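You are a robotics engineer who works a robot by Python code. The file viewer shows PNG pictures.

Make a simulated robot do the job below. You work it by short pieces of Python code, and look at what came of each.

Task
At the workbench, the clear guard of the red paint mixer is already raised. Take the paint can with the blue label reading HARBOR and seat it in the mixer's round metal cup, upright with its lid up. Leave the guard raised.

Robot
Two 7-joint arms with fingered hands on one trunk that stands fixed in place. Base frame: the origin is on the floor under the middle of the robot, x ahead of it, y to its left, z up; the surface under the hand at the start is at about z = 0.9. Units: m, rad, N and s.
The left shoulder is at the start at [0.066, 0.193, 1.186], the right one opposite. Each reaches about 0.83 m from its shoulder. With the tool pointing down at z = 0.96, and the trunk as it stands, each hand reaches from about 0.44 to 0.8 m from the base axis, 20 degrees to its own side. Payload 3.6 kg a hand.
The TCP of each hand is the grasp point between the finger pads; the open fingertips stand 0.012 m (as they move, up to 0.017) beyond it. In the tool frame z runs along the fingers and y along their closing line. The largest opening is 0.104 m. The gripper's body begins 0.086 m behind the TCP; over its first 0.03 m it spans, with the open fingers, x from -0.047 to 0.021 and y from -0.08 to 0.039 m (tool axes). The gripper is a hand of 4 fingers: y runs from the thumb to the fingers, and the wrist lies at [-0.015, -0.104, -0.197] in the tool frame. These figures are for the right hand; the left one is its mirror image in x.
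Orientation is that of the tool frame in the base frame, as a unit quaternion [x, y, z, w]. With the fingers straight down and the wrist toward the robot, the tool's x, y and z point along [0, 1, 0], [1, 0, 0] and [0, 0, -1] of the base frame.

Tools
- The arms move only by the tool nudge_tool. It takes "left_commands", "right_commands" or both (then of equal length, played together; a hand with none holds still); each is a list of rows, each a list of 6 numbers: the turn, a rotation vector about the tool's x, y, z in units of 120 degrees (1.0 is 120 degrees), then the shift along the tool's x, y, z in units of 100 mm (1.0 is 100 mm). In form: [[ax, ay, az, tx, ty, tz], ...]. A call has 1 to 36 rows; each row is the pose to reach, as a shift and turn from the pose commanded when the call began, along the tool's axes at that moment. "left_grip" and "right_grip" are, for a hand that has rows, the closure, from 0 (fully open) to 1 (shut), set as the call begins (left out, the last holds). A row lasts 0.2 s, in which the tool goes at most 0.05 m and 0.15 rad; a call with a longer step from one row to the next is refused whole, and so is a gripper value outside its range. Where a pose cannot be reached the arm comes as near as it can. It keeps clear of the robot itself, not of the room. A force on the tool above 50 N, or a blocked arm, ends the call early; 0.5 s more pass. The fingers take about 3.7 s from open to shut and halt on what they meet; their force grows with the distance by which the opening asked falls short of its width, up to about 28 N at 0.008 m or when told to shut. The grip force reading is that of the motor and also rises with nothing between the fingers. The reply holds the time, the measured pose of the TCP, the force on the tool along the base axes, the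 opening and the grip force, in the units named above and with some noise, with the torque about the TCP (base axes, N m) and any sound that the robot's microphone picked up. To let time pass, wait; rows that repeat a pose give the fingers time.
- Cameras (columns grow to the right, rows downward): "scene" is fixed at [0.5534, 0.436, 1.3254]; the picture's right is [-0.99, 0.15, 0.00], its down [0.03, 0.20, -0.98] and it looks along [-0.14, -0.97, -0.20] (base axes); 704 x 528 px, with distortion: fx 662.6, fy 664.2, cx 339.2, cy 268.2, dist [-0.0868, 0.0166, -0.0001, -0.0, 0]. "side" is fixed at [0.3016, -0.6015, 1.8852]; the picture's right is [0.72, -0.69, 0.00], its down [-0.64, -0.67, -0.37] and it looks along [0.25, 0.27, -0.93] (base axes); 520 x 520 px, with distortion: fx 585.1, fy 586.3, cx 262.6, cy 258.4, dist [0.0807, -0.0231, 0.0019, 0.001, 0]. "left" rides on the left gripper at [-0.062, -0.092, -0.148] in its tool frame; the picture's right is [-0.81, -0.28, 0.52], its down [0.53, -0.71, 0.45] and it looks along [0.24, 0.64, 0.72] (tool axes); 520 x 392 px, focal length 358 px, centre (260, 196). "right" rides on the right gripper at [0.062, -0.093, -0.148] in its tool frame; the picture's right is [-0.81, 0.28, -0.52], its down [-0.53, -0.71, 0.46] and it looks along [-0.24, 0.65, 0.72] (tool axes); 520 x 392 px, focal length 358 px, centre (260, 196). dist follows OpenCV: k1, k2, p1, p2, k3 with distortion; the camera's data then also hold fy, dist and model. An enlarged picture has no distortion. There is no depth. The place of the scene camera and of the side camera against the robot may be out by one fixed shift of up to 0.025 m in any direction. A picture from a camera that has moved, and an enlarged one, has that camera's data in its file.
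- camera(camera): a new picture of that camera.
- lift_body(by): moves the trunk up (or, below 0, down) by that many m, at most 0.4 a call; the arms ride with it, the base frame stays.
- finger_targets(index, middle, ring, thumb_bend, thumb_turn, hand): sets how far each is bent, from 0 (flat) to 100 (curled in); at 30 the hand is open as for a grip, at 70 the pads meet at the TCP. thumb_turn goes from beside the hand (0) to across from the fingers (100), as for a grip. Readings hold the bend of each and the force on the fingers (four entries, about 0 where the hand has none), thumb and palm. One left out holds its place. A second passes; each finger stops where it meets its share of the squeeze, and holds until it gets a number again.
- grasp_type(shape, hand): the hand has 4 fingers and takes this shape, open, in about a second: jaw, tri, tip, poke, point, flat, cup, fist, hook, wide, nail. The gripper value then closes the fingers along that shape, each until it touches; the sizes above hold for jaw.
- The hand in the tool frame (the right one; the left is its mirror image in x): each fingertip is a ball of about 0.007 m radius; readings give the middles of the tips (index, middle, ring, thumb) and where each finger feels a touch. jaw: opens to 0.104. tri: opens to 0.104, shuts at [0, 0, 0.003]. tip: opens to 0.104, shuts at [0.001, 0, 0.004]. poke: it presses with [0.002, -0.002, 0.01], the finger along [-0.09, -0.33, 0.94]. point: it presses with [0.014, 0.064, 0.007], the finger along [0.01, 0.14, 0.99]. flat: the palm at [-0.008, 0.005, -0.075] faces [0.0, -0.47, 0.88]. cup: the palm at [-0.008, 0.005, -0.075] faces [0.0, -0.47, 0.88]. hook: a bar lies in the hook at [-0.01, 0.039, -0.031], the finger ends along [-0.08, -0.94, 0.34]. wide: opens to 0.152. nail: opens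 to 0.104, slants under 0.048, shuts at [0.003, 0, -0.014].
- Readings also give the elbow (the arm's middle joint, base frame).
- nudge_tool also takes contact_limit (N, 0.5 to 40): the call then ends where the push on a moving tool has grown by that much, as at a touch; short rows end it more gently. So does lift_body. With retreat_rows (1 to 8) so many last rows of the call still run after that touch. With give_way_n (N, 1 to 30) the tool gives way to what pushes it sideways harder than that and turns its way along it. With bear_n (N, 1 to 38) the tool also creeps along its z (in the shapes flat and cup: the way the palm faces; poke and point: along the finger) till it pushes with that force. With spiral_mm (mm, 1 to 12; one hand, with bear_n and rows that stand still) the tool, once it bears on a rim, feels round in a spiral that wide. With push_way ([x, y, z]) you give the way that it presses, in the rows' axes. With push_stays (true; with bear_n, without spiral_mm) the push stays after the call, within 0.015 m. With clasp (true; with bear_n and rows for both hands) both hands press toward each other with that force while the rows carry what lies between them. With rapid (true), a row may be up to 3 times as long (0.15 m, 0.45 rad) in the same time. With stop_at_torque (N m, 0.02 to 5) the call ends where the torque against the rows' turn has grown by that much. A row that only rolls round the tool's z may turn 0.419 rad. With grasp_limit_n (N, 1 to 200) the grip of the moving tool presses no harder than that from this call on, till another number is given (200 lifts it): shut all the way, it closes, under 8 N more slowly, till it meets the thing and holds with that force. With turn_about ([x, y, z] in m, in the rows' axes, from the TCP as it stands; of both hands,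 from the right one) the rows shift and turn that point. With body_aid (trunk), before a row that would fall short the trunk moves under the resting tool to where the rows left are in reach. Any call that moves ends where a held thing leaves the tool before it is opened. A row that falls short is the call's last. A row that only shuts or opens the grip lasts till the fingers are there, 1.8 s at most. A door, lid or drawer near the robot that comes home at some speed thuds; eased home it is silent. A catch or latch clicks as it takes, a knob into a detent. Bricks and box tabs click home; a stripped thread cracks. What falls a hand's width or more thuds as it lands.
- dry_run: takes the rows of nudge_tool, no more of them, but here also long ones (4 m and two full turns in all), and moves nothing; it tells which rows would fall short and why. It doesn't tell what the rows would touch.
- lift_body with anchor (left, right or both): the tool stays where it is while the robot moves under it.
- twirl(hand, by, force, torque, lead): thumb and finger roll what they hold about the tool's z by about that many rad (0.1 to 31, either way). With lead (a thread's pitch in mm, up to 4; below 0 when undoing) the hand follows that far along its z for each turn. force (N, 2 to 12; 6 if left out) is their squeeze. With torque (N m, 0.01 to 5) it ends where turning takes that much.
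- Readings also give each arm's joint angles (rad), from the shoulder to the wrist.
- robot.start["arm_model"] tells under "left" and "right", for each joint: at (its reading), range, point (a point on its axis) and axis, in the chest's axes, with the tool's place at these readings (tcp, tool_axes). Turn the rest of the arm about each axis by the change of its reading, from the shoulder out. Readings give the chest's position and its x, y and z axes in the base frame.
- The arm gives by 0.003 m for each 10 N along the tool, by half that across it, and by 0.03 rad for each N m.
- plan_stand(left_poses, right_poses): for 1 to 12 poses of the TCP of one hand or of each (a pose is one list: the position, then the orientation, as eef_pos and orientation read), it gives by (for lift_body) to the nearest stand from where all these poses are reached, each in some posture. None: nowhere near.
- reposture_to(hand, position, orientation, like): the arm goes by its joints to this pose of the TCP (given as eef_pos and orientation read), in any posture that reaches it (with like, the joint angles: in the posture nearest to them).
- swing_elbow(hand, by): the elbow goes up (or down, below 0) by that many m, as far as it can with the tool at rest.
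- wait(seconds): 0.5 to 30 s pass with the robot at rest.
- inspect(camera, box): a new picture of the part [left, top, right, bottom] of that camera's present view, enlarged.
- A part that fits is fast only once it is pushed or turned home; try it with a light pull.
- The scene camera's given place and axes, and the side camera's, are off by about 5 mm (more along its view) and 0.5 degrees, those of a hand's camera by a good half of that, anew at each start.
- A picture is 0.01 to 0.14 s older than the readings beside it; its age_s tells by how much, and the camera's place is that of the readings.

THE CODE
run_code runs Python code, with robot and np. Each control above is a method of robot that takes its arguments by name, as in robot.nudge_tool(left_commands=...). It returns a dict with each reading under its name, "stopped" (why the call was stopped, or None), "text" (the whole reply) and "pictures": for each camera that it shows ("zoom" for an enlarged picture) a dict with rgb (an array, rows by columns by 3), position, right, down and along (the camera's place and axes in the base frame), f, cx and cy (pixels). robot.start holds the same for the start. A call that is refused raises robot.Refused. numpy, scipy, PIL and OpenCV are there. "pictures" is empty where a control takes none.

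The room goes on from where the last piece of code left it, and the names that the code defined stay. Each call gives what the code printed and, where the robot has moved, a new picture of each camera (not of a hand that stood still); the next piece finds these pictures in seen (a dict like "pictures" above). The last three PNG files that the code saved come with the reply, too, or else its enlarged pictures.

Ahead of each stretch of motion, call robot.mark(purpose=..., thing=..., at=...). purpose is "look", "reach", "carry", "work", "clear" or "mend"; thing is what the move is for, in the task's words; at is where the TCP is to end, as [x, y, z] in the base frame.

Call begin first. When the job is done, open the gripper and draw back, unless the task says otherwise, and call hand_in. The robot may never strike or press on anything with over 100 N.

Request:
begin()

```text
The code runs in /workdir/runs/start0.
t: 0.0
left_eef_pos: [0.4129, -0.0797, 1.2007]
left_orientation: [0.705, 0.709, -0.001, 0.001]
left_wrist_force: [-0.7, 0.3, 0.1]
left_moment: [-0.01, -0.02, 0.0]
left_finger_gap: 0.1038
left_grasp_force: 0.1
left_shape: jaw
left_bend: [30.0, 30.0, 30.0, 30.0, 97.0]
left_finger forces: [0.0, 0.0, 0.0, 0.0, 0.1, 0.0]
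left_fingertips: [[-0.0066, 0.0582, 0.0031], [0.0112, 0.0594, 0.0042], [0.0281, 0.0604, 0.0004], [0.0003, -0.0591, 0.0014]]
left_joint angles: [2.37, 0.12, -1.182, 1.834, 1.344, -1.979, 1.609]
left_elbow: [0.3586, 0.2032, 1.2999]
right_eef_pos: [0.3446, -0.4274, 1.2861]
right_orientation: [0.707, 0.707, 0.0, 0.0]
right_wrist_force: [0.1, 0.5, -0.3]
right_moment: [0.01, 0.03, -0.02]
right_finger_gap: 0.1036
right_grasp_force: 0.0
right_shape: jaw
right_bend: [30.0, 30.0, 30.0, 30.0, 97.0]
right_finger forces: [0.0, 0.0, 0.0, 0.0, 0.0, 0.1]
right_fingertips: [[0.0055, 0.0579, 0.0031], [-0.0111, 0.0594, 0.0041], [-0.0276, 0.0587, 0.0002], [-0.0002, -0.0591, 0.0018]]
right_joint angles: [1.021, 1.845, 0.278, 1.772, 1.878, -1.689, 0.269]
right_elbow: [0.0425, -0.4898, 1.278]
trunk travel left (down, up): [-0.419, 0.117]
chest position: [0.049, -0.0, 1.1955]
chest axes: [[0.894, 0.0003, -0.448], [-0.0004, 1.0, 0.0], [0.448, 0.0002, 0.894]]
at 0 s; pictures: scene, right, left, side
```

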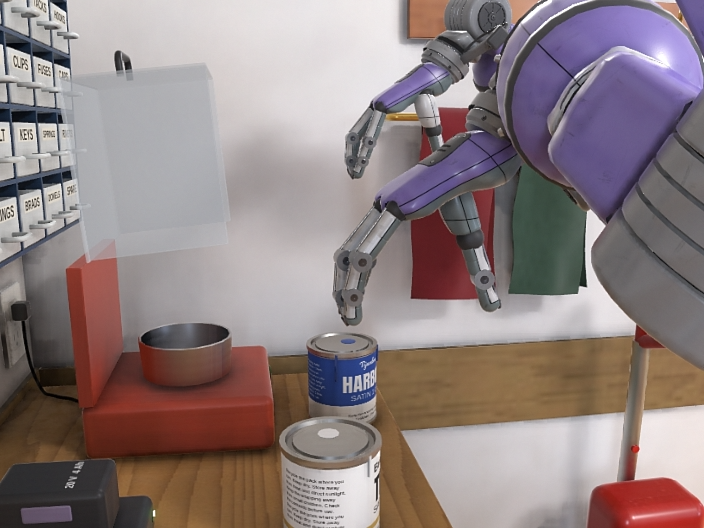

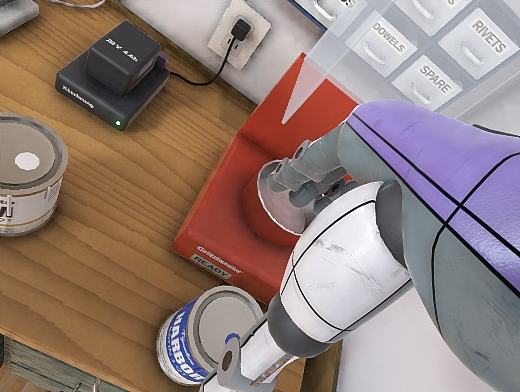

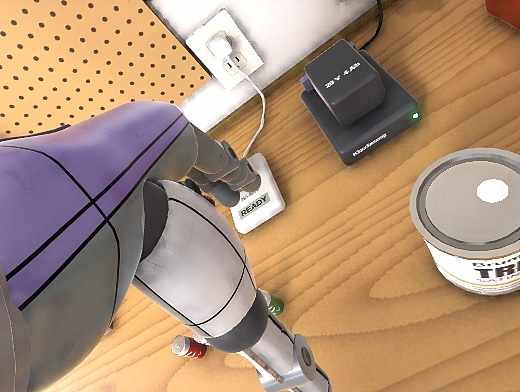

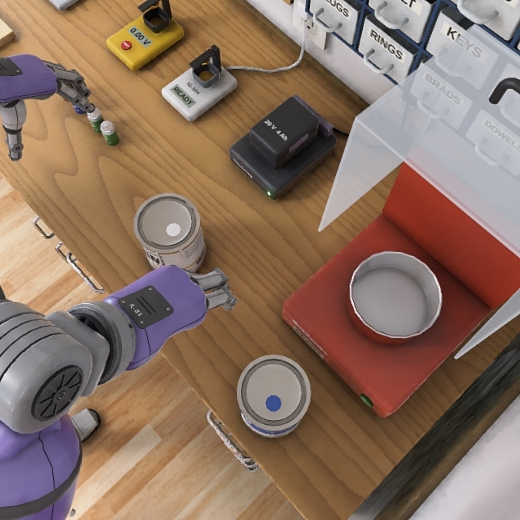

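```python
import json, os
from PIL import Image
print(robot.start.keys())
print(json.dumps(robot.start["arm_model"], default=lambda o: np.asarray(o).tolist()))
for k,p in robot.start["pictures"].items():
    print(k,{a:(np.asarray(b).tolist() if a!='rgb' else b.shape) for a,b in p.items()})
z1=robot.inspect(camera="scene", box=[280,310,420,430])
z2=robot.inspect(camera="scene", box=[60,230,300,470])
z3=robot.inspect(camera="side", box=[215,335,335,455])
for z in (z1,z2,z3):
    print(z['text'])
    print({a:(np.asarray(b).tolist() if a!='rgb' else b.shape) for a,b in z['pictures']['zoom'].items()})
```

```text
dict_keys(['stopped', 'text', 't', 'left_eef_pos', 'left_orientation', 'left_wrist_force', 'left_moment', 'left_finger_gap', 'left_grasp_force', 'left_shape', 'left_bend', 'left_finger forces', 'left_fingertips', 'left_joint angles', 'left_elbow', 'right_eef_pos', 'right_orientation', 'right_wrist_force', 'right_moment', 'right_finger_gap', 'right_grasp_force', 'right_shape', 'right_bend', 'right_finger forces', 'right_fingertips', 'right_joint angles', 'right_elbow', 'trunk travel left (down, up)', 'chest position', 'chest axes', 'pictures', 'arm_model'])
{"left": {"at": [2.37051, 0.11973, -1.18089, 1.83504, 1.34408, -1.97851, 1.60989], "range": [[-1.15192, 2.96706], [-0.40143, 2.56563], [-2.56563, 2.56563], [0.03491, 2.51327], [-2.86234, 2.86234], [-2.00713, 2.00713], [-3.00197, 3.00197]], "point": [[0.02, 0.1246, 0.0], [0.02, 0.1926, 0.0], [0.0848, 0.2038, 0.0666], [0.2302, 0.2031, 0.2322], [0.2141, 0.1149, 0.2683], [0.1417, -0.0648, 0.2969], [0.191, -0.0648, 0.2724]], "axis": [[0.0, -1.0, 0.0], [-0.7171, 0.0, 0.6969], [-0.6919, -0.1194, -0.712], [0.695, -0.3773, -0.6121], [0.3695, 0.9177, -0.1461], [-0.4449, 0.0366, -0.8948], [-0.8955, -0.0005, 0.4452]], "slides":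 [false, false, false, false, false, false, false], "tcp": [0.3234, -0.0798, 0.1672], "tool_axes": [[-0.0016, 1.0, -0.002], [0.8944, 0.0023, 0.4472], [0.4472, -0.001, -0.8944]]}, "right": {"at": [1.02032, 1.84534, 0.27663, 1.77064, 1.87728, -1.68913, 0.26878], "range": [[-1.15192, 2.96706], [-0.40143, 2.56563], [-2.56563, 2.56563], [0.03491, 2.51327], [-2.86234, 2.86234], [-2.00713, 2.00713], [-3.00197, 3.00197]], "point": [[0.02, -0.1246, 0.0], [0.02, -0.1926, 0.0], [-0.0016, -0.2827, 0.0133], [-0.0439, -0.4908, 0.0721], [-0.0195, -0.4936, 0.1656], [0.0431, -0.4419, 0.3439], [0.0924, -0.4419, 0.3194]], "axis": [[0.0, -1.0, 0.0], [-0.5231, 0.0, -0.8522], [-0.231, -0.9626, 0.1418], [-0.932, 0.2607, 0.2516], [0.3195, 0.2637, 0.9102], [0.1181, -0.9641, 0.2378], [0.8959, 0.0002, -0.4442]], "slides": [false, false, false, false, false, false, false], "tcp": [0.2249, -0.4269, 0.2144], "tool_axes": [[-0.0002, 1.0, 0.0], [0.8939, 0.0002, 0.4482], [0.4482, 0.0001, -0.8939]]}}
scene {'position': [0.5534, 0.436, 1.3254], 'right': [-0.9892, 0.1463, 0.0], 'down': [0.0295, 0.1993, -0.9795], 'along': [-0.1433, -0.969, -0.2014], 'f': 662.6, 'cx': 339.2, 'cy': 268.2, 'fy': 664.2, 'dist': [-0.0868, 0.0166, -0.0001, -0.0, 0.0], 'model': 'radial', 'age_s': 0.033, 'rgb': (528, 704, 3)}
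right {'position': [0.2518, -0.3639, 1.4343], 'right': [0.2749, -0.8102, 0.5177], 'down': [-0.7134, -0.5329, -0.4552], 'along': [0.6447, -0.2442, -0.7245], 'f': 358.1, 'cx': 260.0, 'cy': 196.0, 'age_s': 0.047, 'rgb': (392, 520, 3)}
left {'position': [0.3202, -0.1419, 1.3474], 'right': [-0.2742, -0.8112, -0.5165], 'down': [-0.7151, 0.5311, -0.4545], 'along': [0.643, 0.2447, -0.7258], 'f': 358.1, 'cx': 260.0, 'cy': 196.0, 'age_s': 0.04, 'rgb': (392, 520, 3)}
side {'position': [0.3016, -0.6015, 1.8852], 'right': [0.7248, -0.6889, 0.0], 'down': [-0.6408, -0.6743, -0.367], 'along': [0.2528, 0.266, -0.9302], 'f': 585.1, 'cx': 262.6, 'cy': 258.4, 'fy': 586.3, 'dist': [0.0807, -0.0231, 0.0019, 0.001, 0.0], 'model': 'radial', 'age_s': 0.031, 'rgb': (520, 520, 3)}
4.35 times; it has an f, cx and cy of its own
{'position': [0.5534, 0.436, 1.3254], 'right': [-0.9892, 0.1463, 0.0], 'down': [0.0295, 0.1993, -0.9795], 'along': [-0.1433, -0.969, -0.2014], 'f': 2879.3, 'cx': 304.6, 'cy': -181.5, 'age_s': 0.033, 'rgb': (525, 704, 3)}
2.14 times; it has an f, cx and cy of its own
{'position': [0.5534, 0.436, 1.3254], 'right': [-0.9892, 0.1463, 0.0], 'down': [0.0295, 0.1993, -0.9795], 'along': [-0.1433, -0.969, -0.2014], 'f': 1420.2, 'cx': 700.3, 'cy': 82.9, 'age_s': 0.033, 'rgb': (525, 704, 3)}
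4.35 times; it has an f, cx and cy of its own
{'position': [0.3016, -0.6015, 1.8852], 'right': [0.7248, -0.6889, 0.0], 'down': [-0.6408, -0.6743, -0.367], 'along': [0.2528, 0.266, -0.9302], 'f': 2542.3, 'cx': 206.3, 'cy': -327.5, 'age_s': 0.031, 'rgb': (520, 520, 3)}
at 0 s; pictures: 002_zoom.png, 003_zoom.png, 004_zoom.png
```

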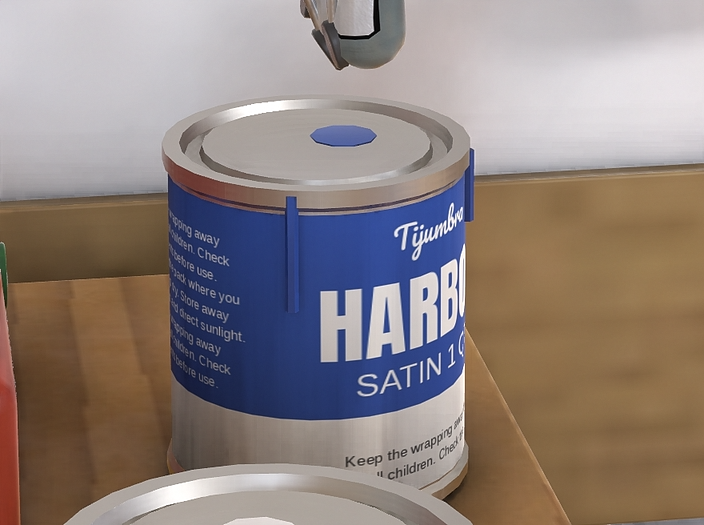

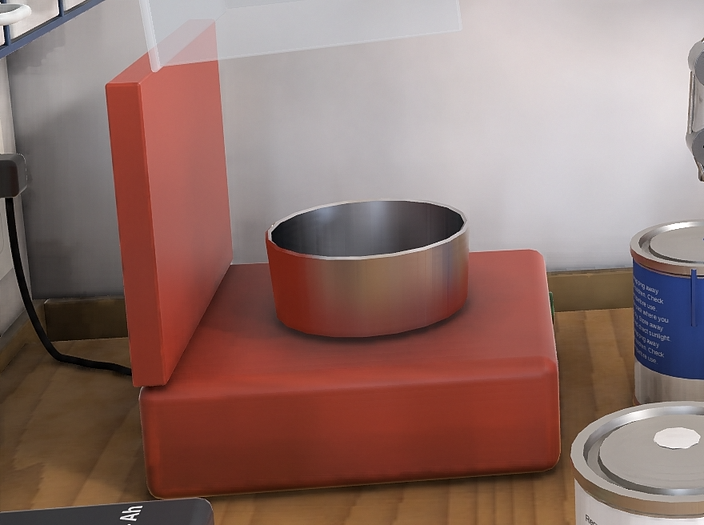

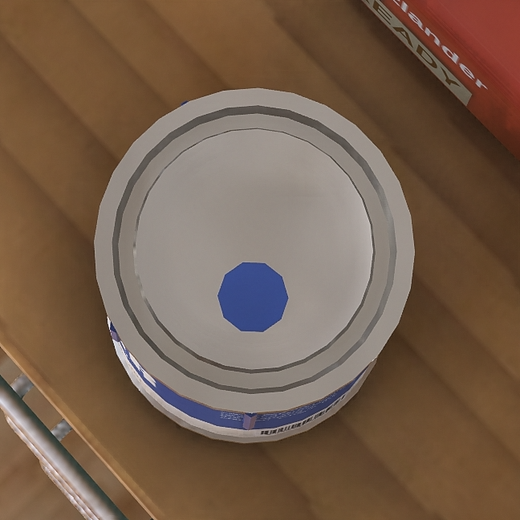

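```python
z4=robot.inspect(camera="side", box=[335,235,455,355])
z5=robot.inspect(camera="side", box=[260,0,520,440])
z6=robot.inspect(camera="scene", box=[0,30,320,290])
for z in (z4,z5,z6):
    print(z['text'])
    print({a:(np.asarray(b).tolist() if a!='rgb' else b.shape) for a,b in z['pictures']['zoom'].items()})
```

```text
4.36 times; it has an f, cx and cy of its own
{'position': [0.3016, -0.6015, 1.8852], 'right': [0.7248, -0.6889, 0.0], 'down': [-0.6408, -0.6743, -0.367], 'along': [0.2528, 0.266, -0.9302], 'f': 2550.8, 'cx': -312.8, 'cy': 101.5, 'age_s': 0.031, 'rgb': (520, 520, 3)}
1.20 times; it has an f, cx and cy of its own
{'position': [0.3016, -0.6015, 1.8852], 'right': [0.7248, -0.6889, 0.0], 'down': [-0.6408, -0.6743, -0.367], 'along': [0.2528, 0.266, -0.9302], 'f': 700.4, 'cx': 208.2, 'cy': 305.0, 'age_s': 0.031, 'rgb': (520, 520, 3)}
1.96 times; it has an f, cx and cy of its own
{'position': [0.5534, 0.436, 1.3254], 'right': [-0.9892, 0.1463, 0.0], 'down': [0.0295, 0.1993, -0.9795], 'along': [-0.1433, -0.969, -0.2014], 'f': 1297.0, 'cx': 714.1, 'cy': 481.0, 'age_s': 0.033, 'rgb': (525, 704, 3)}
at 0 s; pictures: 005_zoom.png, 006_zoom.png, 007_zoom.png
```

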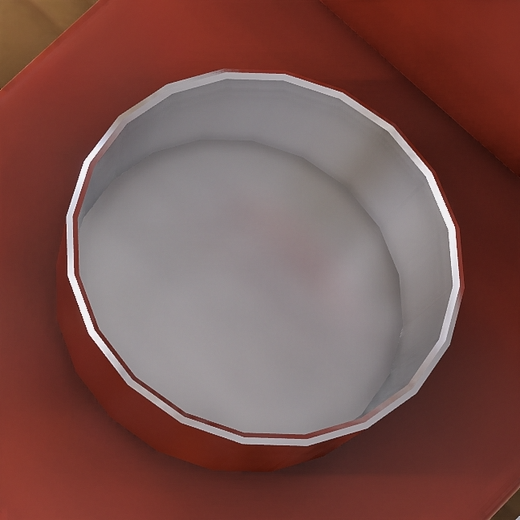

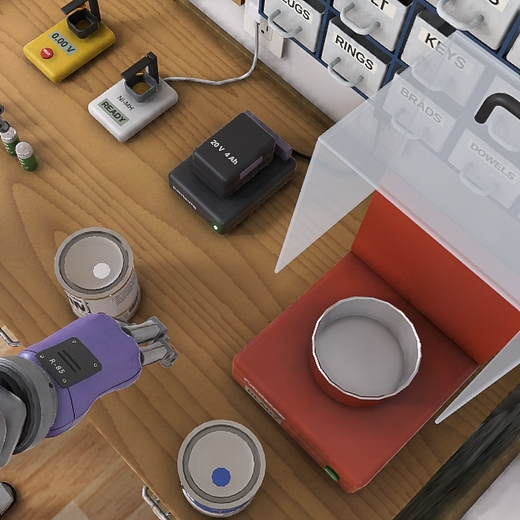

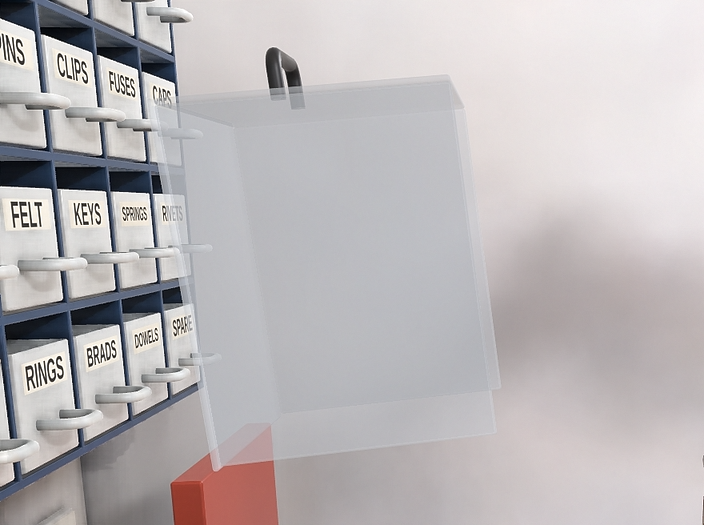

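```python
z7=robot.inspect(camera="right", box=[140,270,300,392])
z8=robot.inspect(camera="right", box=[160,120,380,300])
z9=robot.inspect(camera="left", box=[380,130,520,310])
for z in (z7,z8,z9):
    print(z['text'])
    print({a:(np.asarray(b).tolist() if a!='rgb' else b.shape) for a,b in z['pictures']['zoom'].items()})
```

```text
3.21 times; it has an f, cx and cy of its own
{'position': [0.2518, -0.3639, 1.4343], 'right': [0.2749, -0.8102, 0.5177], 'down': [-0.7134, -0.5329, -0.4552], 'along': [0.6447, -0.2442, -0.7245], 'f': 1150.7, 'cx': 388.5, 'cy': -237.8, 'age_s': 0.047, 'rgb': (392, 520, 3)}
2.18 times; it has an f, cx and cy of its own
{'position': [0.2518, -0.3639, 1.4343], 'right': [0.2749, -0.8102, 0.5177], 'down': [-0.7134, -0.5329, -0.4552], 'along': [0.6447, -0.2442, -0.7245], 'f': 779.9, 'cx': 238.2, 'cy': 165.5, 'age_s': 0.047, 'rgb': (392, 520, 3)}
2.18 times; it has an f, cx and cy of its own
{'position': [0.3202, -0.1419, 1.3474], 'right': [-0.2742, -0.8112, -0.5165], 'down': [-0.7151, 0.5311, -0.4545], 'along': [0.643, 0.2447, -0.7258], 'f': 779.9, 'cx': -46.2, 'cy': 143.7, 'age_s': 0.04, 'rgb': (392, 520, 3)}
at 0 s; pictures: 008_zoom.png, 009_zoom.png, 010_zoom.png
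```

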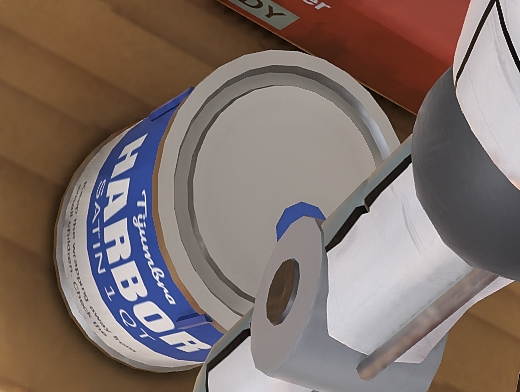

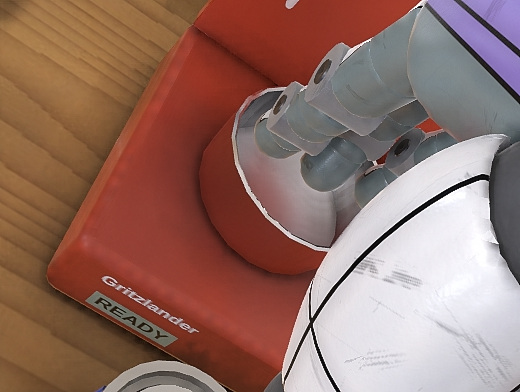

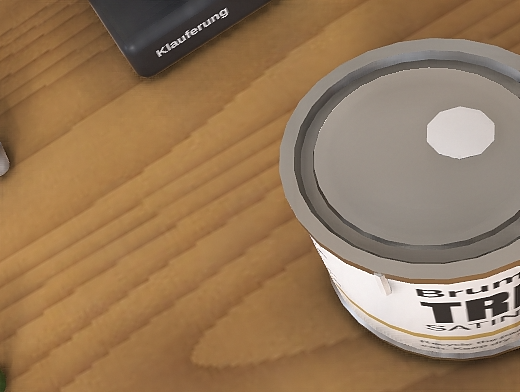

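```python
import cv2
from scipy.optimize import least_squares
from scipy.spatial.transform import Rotation as Rot
Z={i:z['pictures']['zoom'] for i,z in zip(range(1,10),(z1,z2,z3,z4,z5,z6,z7,z8,z9))}
def proj(c,P,sh=np.zeros(3)):
    P=np.atleast_2d(P)-(np.array(c['position'])+sh)
    x=P@np.array(c['right']);y=P@np.array(c['down']);z=P@np.array(c['along'])
    x=x/z;y=y/z
    if 'dist' in c:
        k1,k2,p1,p2,k3=c['dist'];r2=x*x+y*y;g=1+k1*r2+k2*r2**2+k3*r2**3
        x,y=x*g+2*p1*x*y+p2*(r2+2*x*x),y*g+p1*(r2+2*y*y)+2*p2*x*y
    return np.c_[c['f']*x+c['cx'],c.get('fy',c['f'])*y+c['cy']]
def ray(c,uv):
    x=(uv[0]-c['cx'])/c['f'];y=(uv[1]-c['cy'])/c.get('fy',c['f'])
    if 'dist' in c:
        K=np.array([[c['f'],0,c['cx']],[0,c['fy'],c['cy']],[0,0,1]])
        x,y=cv2.undistortPoints(np.array([[uv]],float),K,np.array(c['dist'],float))[0,0]
    d=x*np.array(c['right'])+y*np.array(c['down'])+np.array(c['along'])
    return np.array(c['position']),d/np.linalg.norm(d)
def onz(c,uv,z,sh=np.zeros(3)):
    o,d=ray(c,uv);o=o+sh;return o+d*(z-o[2])/d[2]
def tri(*obs):
    A=np.zeros((3,3));b=np.zeros(3);L=[]
    for ob in obs:
        o,d=ray(ob[0],ob[1])
        if len(ob)>2:o=o+ob[2]
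        M=np.eye(3)-np.outer(d,d);A+=M;b+=M@o;L.append((o,M))
    P=np.linalg.solve(A,b)
    return P,[float(np.linalg.norm(M@(P-o))) for o,M in L]
np.set_printoptions(precision=4,suppress=True)
print('blue dot scene/side',tri((Z[1],(343,135.5)),(Z[3],(253,297))))
print('dot scene/right',tri((Z[1],(343,135.5)),(Z[7],(303,229))))
print('dot side/right',tri((Z[3],(253,297)),(Z[7],(303,229))))
S=robot.start['pictures']
print('white dot scene/side',tri((S['scene'],(328.5,433.5)),(S['side'],(173.3,230))))
print('white dot left/right',tri((Z[9],(461,132)),(S['right'],(27,161))))
def big(c,name,s=2):
    im=cv2.resize(c['rgb'],None,fx=s,fy=s,interpolation=cv2.INTER_CUBIC)
    Image.fromarray(im).save(name)
big(Z[7],'a.png');big(Z[1],'b.png');big(Z[8],'c.png')
```

```text
blue dot scene/side (array([ 0.3961, -0.5265,  1.0103]), [0.0012620841519198414, 0.001262084151919848])
dot scene/right (array([ 0.3985, -0.5423,  1.0074]), [0.004105927578643545, 0.004105927578643347])
dot side/right (array([ 0.3909, -0.5293,  1.0422]), [0.0005649035113528466, 0.0005649035113527009])
white dot scene/side (array([ 0.4683, -0.2145,  1.0101]), [0.0004714801692254248, 0.00047148016922550306])
white dot left/right (array([ 0.4649, -0.2301,  1.0281]), [0.0007403437254484472, 0.0007403437254483669])
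at 0 s; pictures: a.png, b.png, c.png
```

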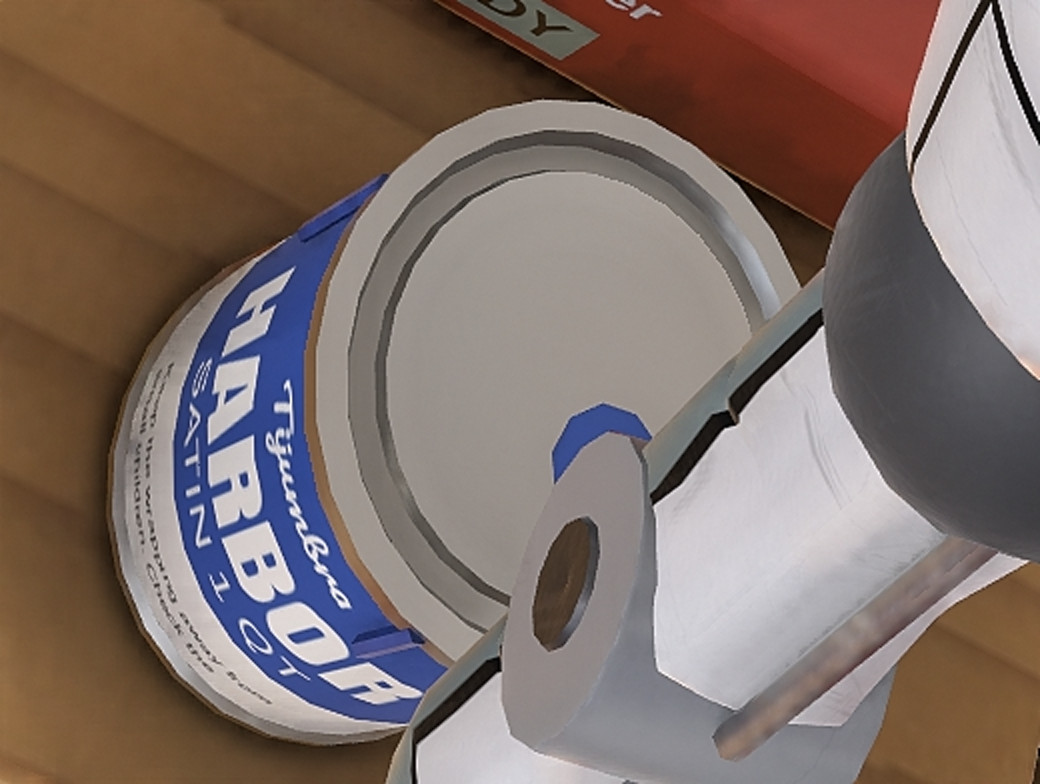

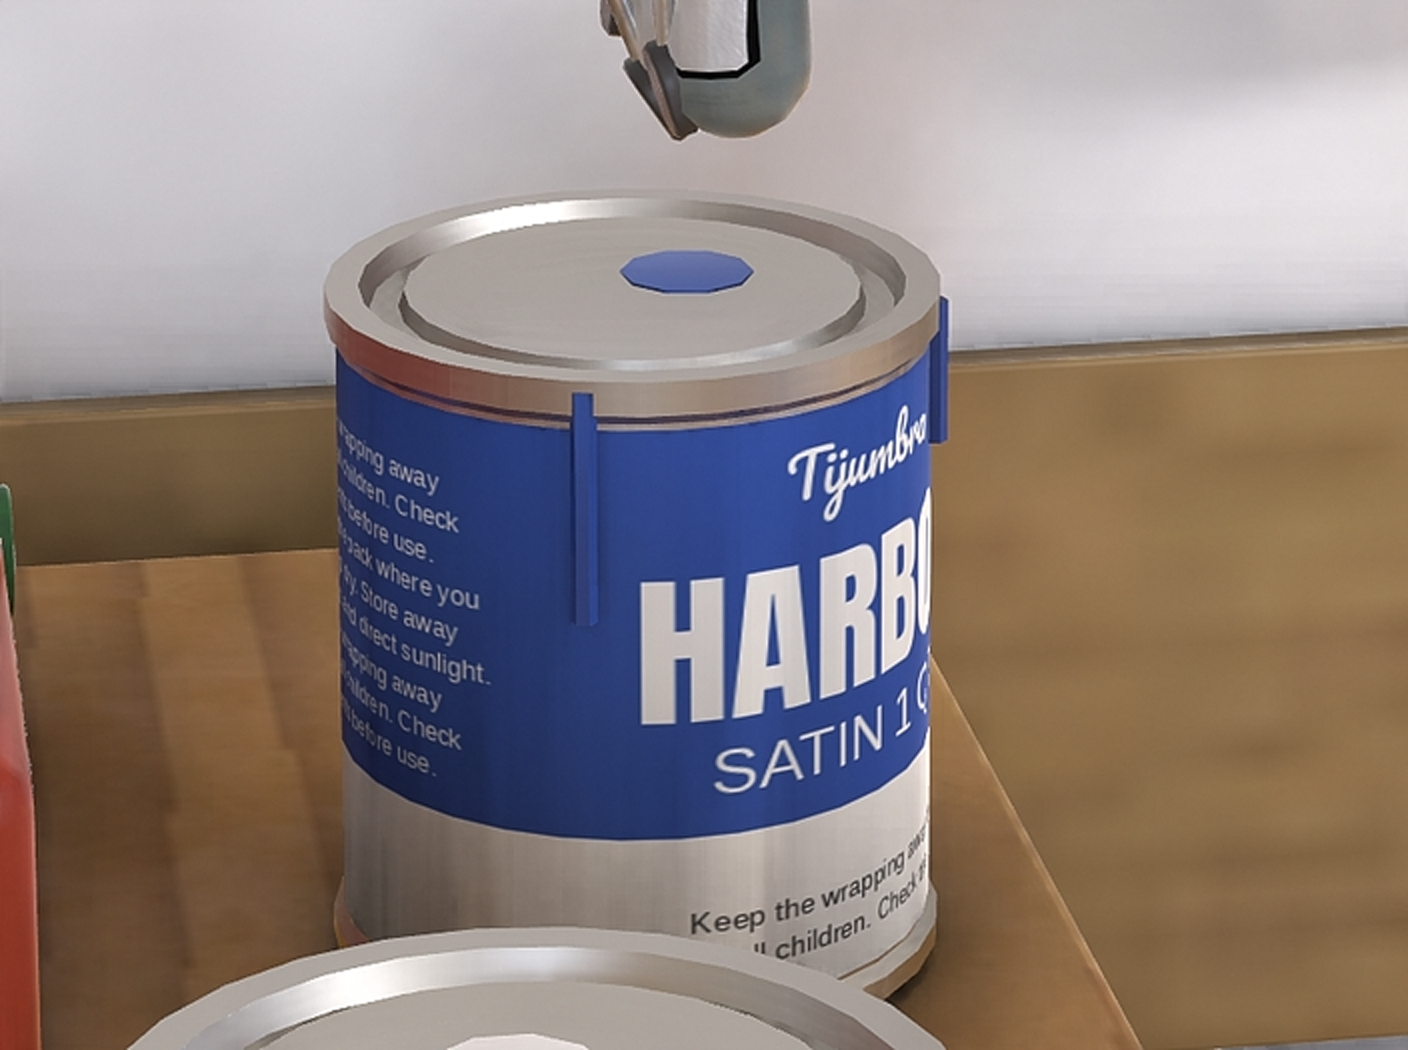

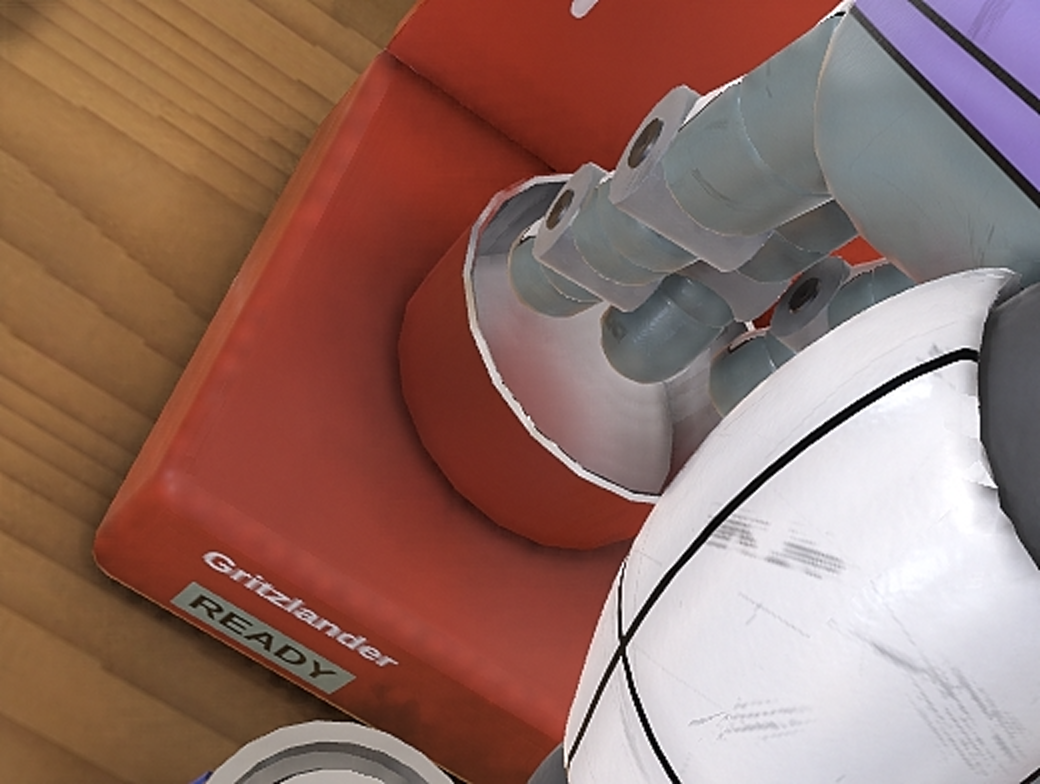

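```python
def zoom(cam,box):
    return robot.inspect(camera=cam, box=box)['pictures']['zoom']
Z[10]=zoom('scene',[320,220,520,340])
Z[11]=zoom('side',[0,50,130,180])
Z[12]=zoom('side',[120,180,260,320])
st=robot.start
def tips(r,h):
    R=Rot.from_quat(r[h+'_orientation']).as_matrix()
    return np.array(r[h+'_eef_pos'])+np.array(r[h+'_fingertips'])@R.T
def overlay(c,pts,name,s=2,sh=np.zeros(3),rad=3):
    im=cv2.resize(c['rgb'],None,fx=s,fy=s,interpolation=cv2.INTER_CUBIC).copy()
    for u,v in proj(c,pts,sh):
        cv2.circle(im,(int(round(u*s)),int(round(v*s))),rad,(0,255,0),-1)
    Image.fromarray(im).save(name)
sh0=np.array([-0.003,-0.015,0.017])
T=np.r_[tips(st,'left'),tips(st,'right')]
print(T)
overlay(Z[10],T,'a.png',sh=sh0);overlay(Z[11],T,'b.png',sh=sh0);overlay(Z[12],T,'c.png',sh=sh0)
```

```text
[[ 0.4711 -0.086   1.1976]
 [ 0.4722 -0.0682  1.1965]
 [ 0.4731 -0.0513  1.2002]
 [ 0.3538 -0.0797  1.1993]
 [ 0.4025 -0.4219  1.283 ]
 [ 0.404  -0.4385  1.282 ]
 [ 0.4033 -0.455   1.2859]
 [ 0.2855 -0.4276  1.2843]]
at 0 s; pictures: a.png, b.png, c.png
```

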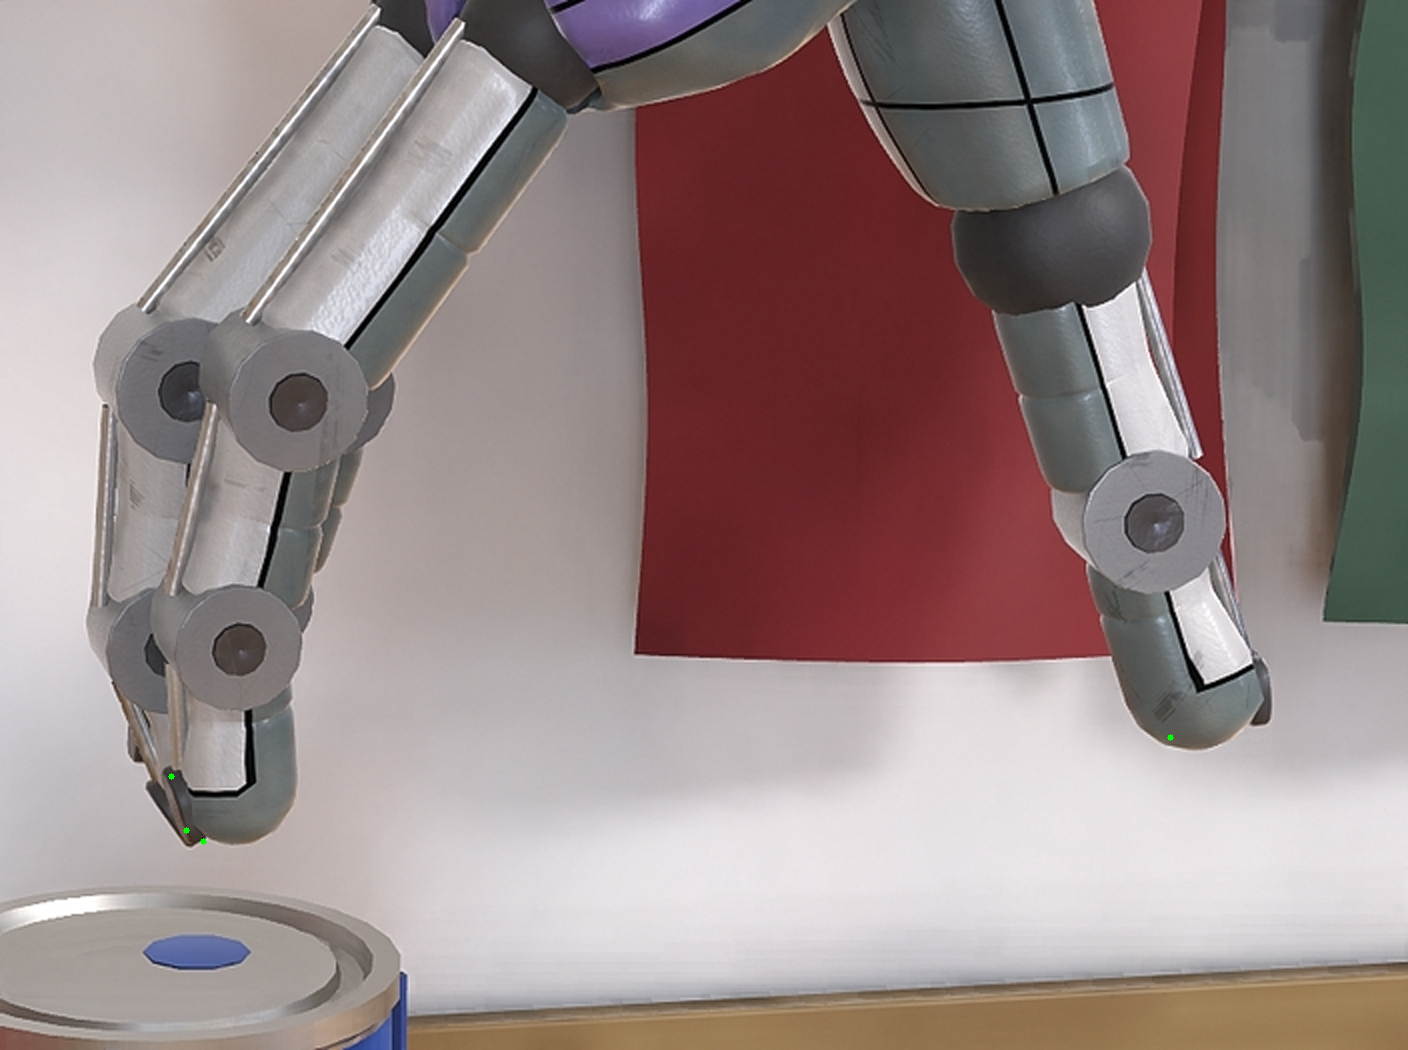

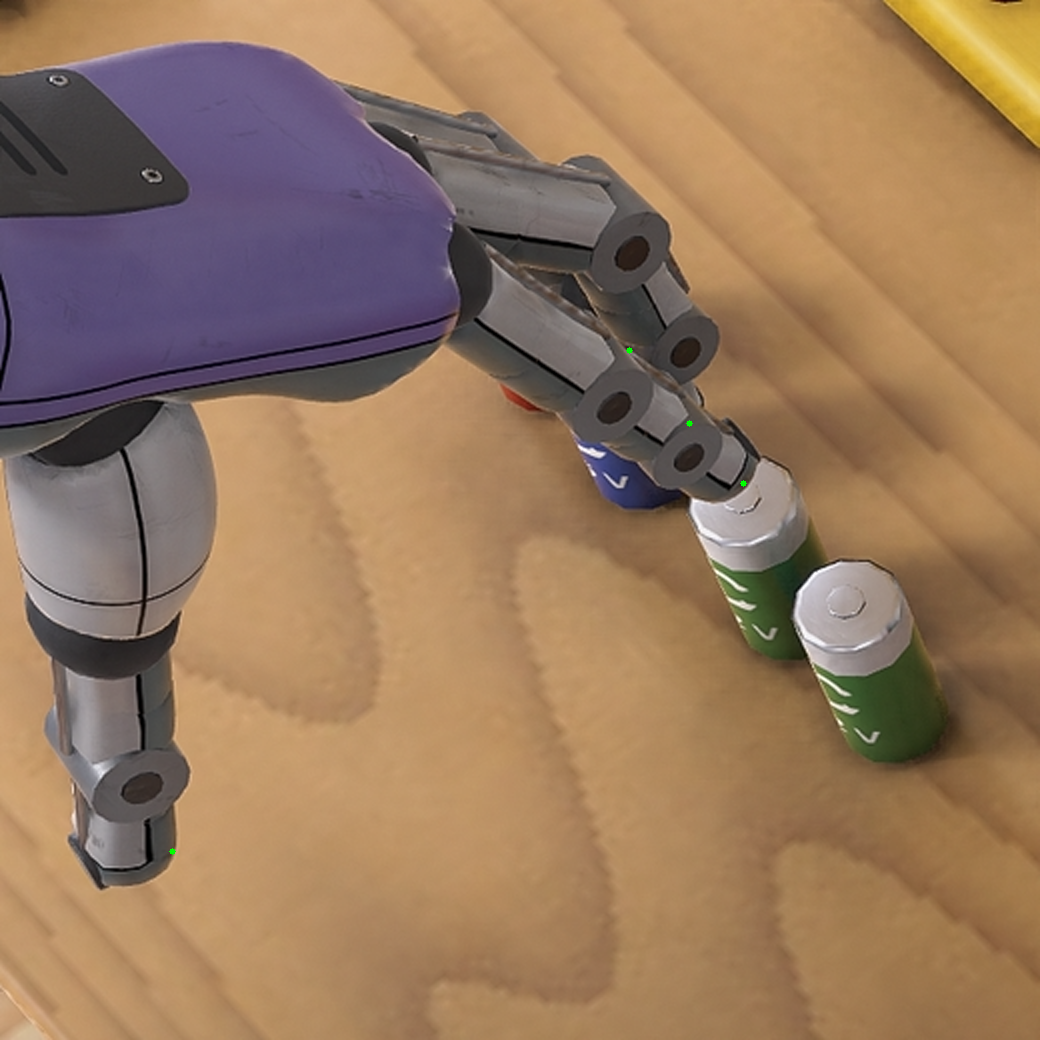

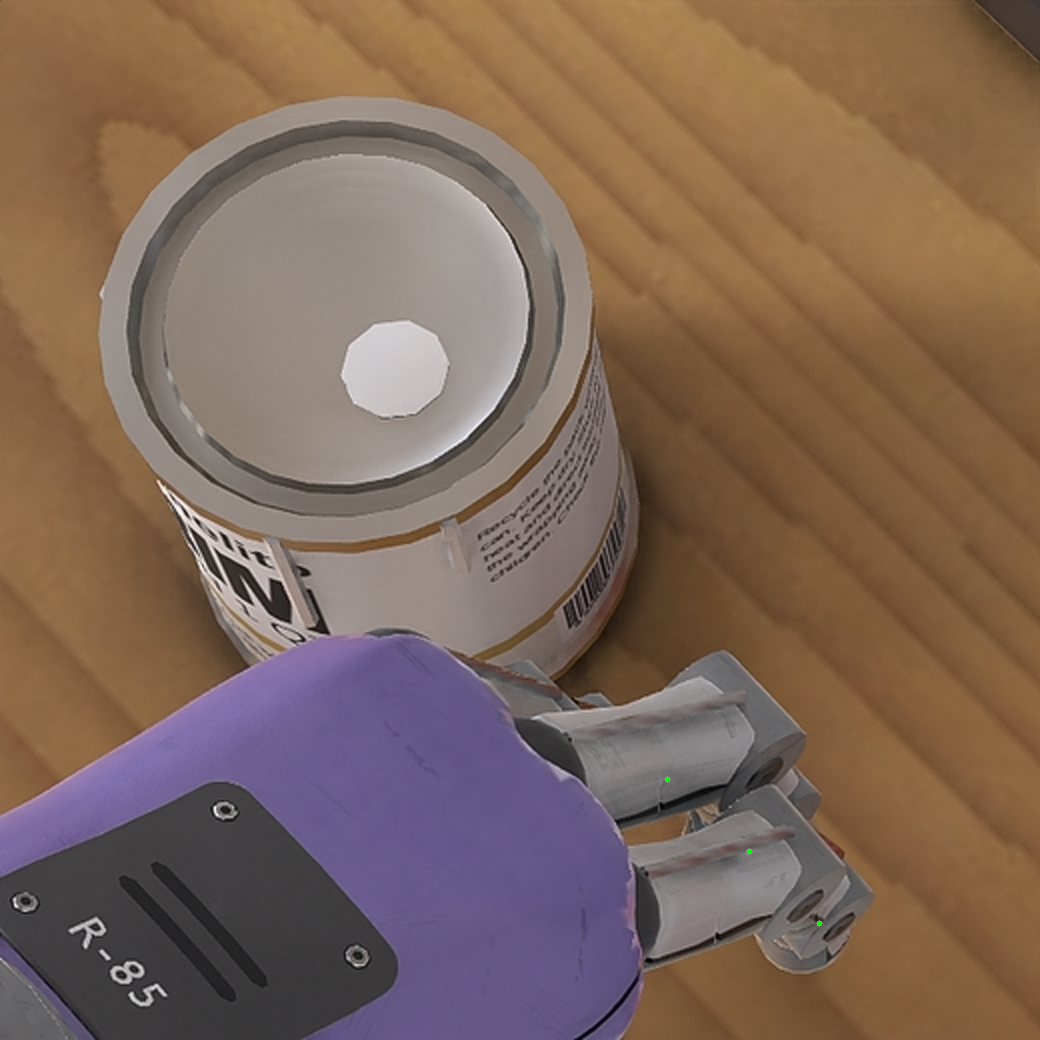

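```python
Z[13]=zoom('scene',[330,100,460,190])
Z[14]=zoom('scene',[260,400,400,500])
Z[15]=zoom('right',[0,90,140,200])
overlay(Z[13],T,'a.png',sh=sh0,s=1,rad=2);big(Z[14],'b.png',1);big(Z[15],'c.png',2)
```

```text
at 0 s; pictures: a.png, b.png, c.png
```

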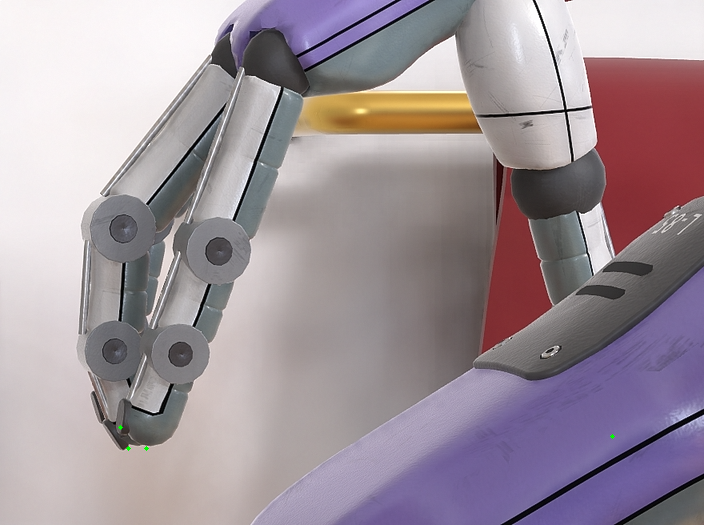

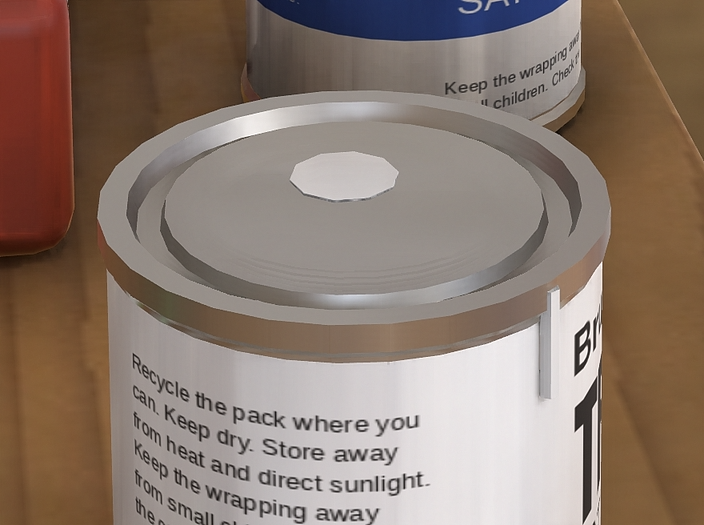

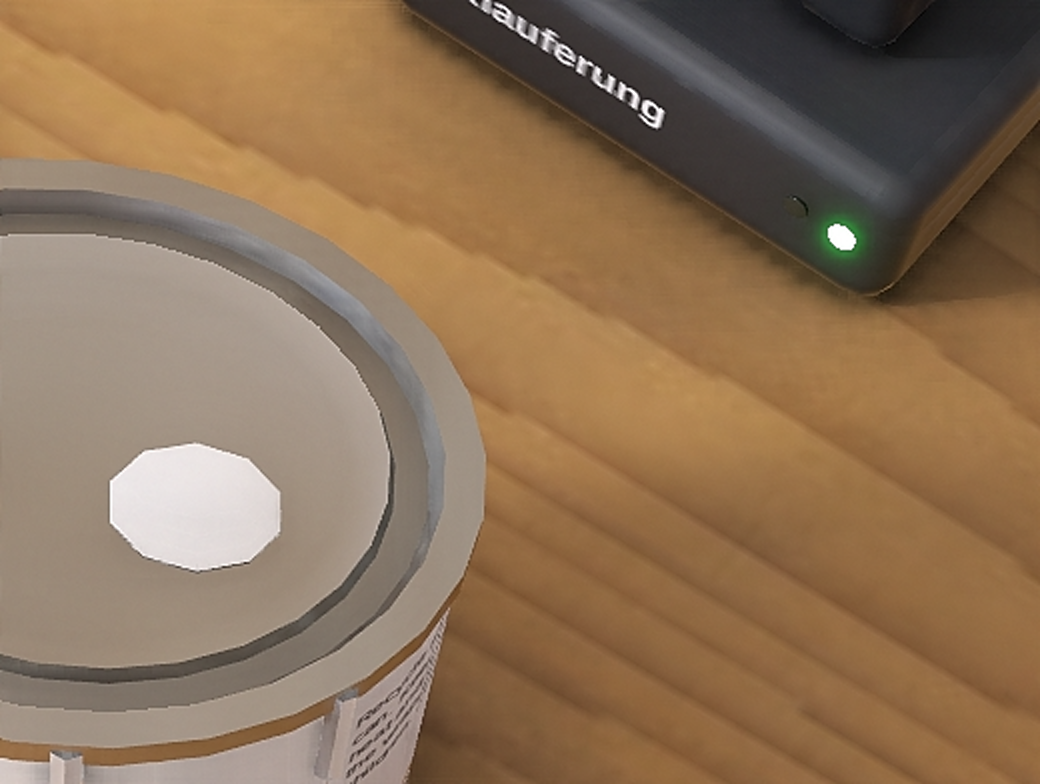

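```python
Z[16]=zoom('scene',[60,440,180,528])
Z[17]=zoom('side',[220,100,330,210])
Z[18]=zoom('left',[310,60,440,170])
big(Z[16],'a.png',1);big(Z[17],'b.png',1);big(Z[18],'c.png',1)
```

```text
at 0 s; pictures: a.png, b.png, c.png
```

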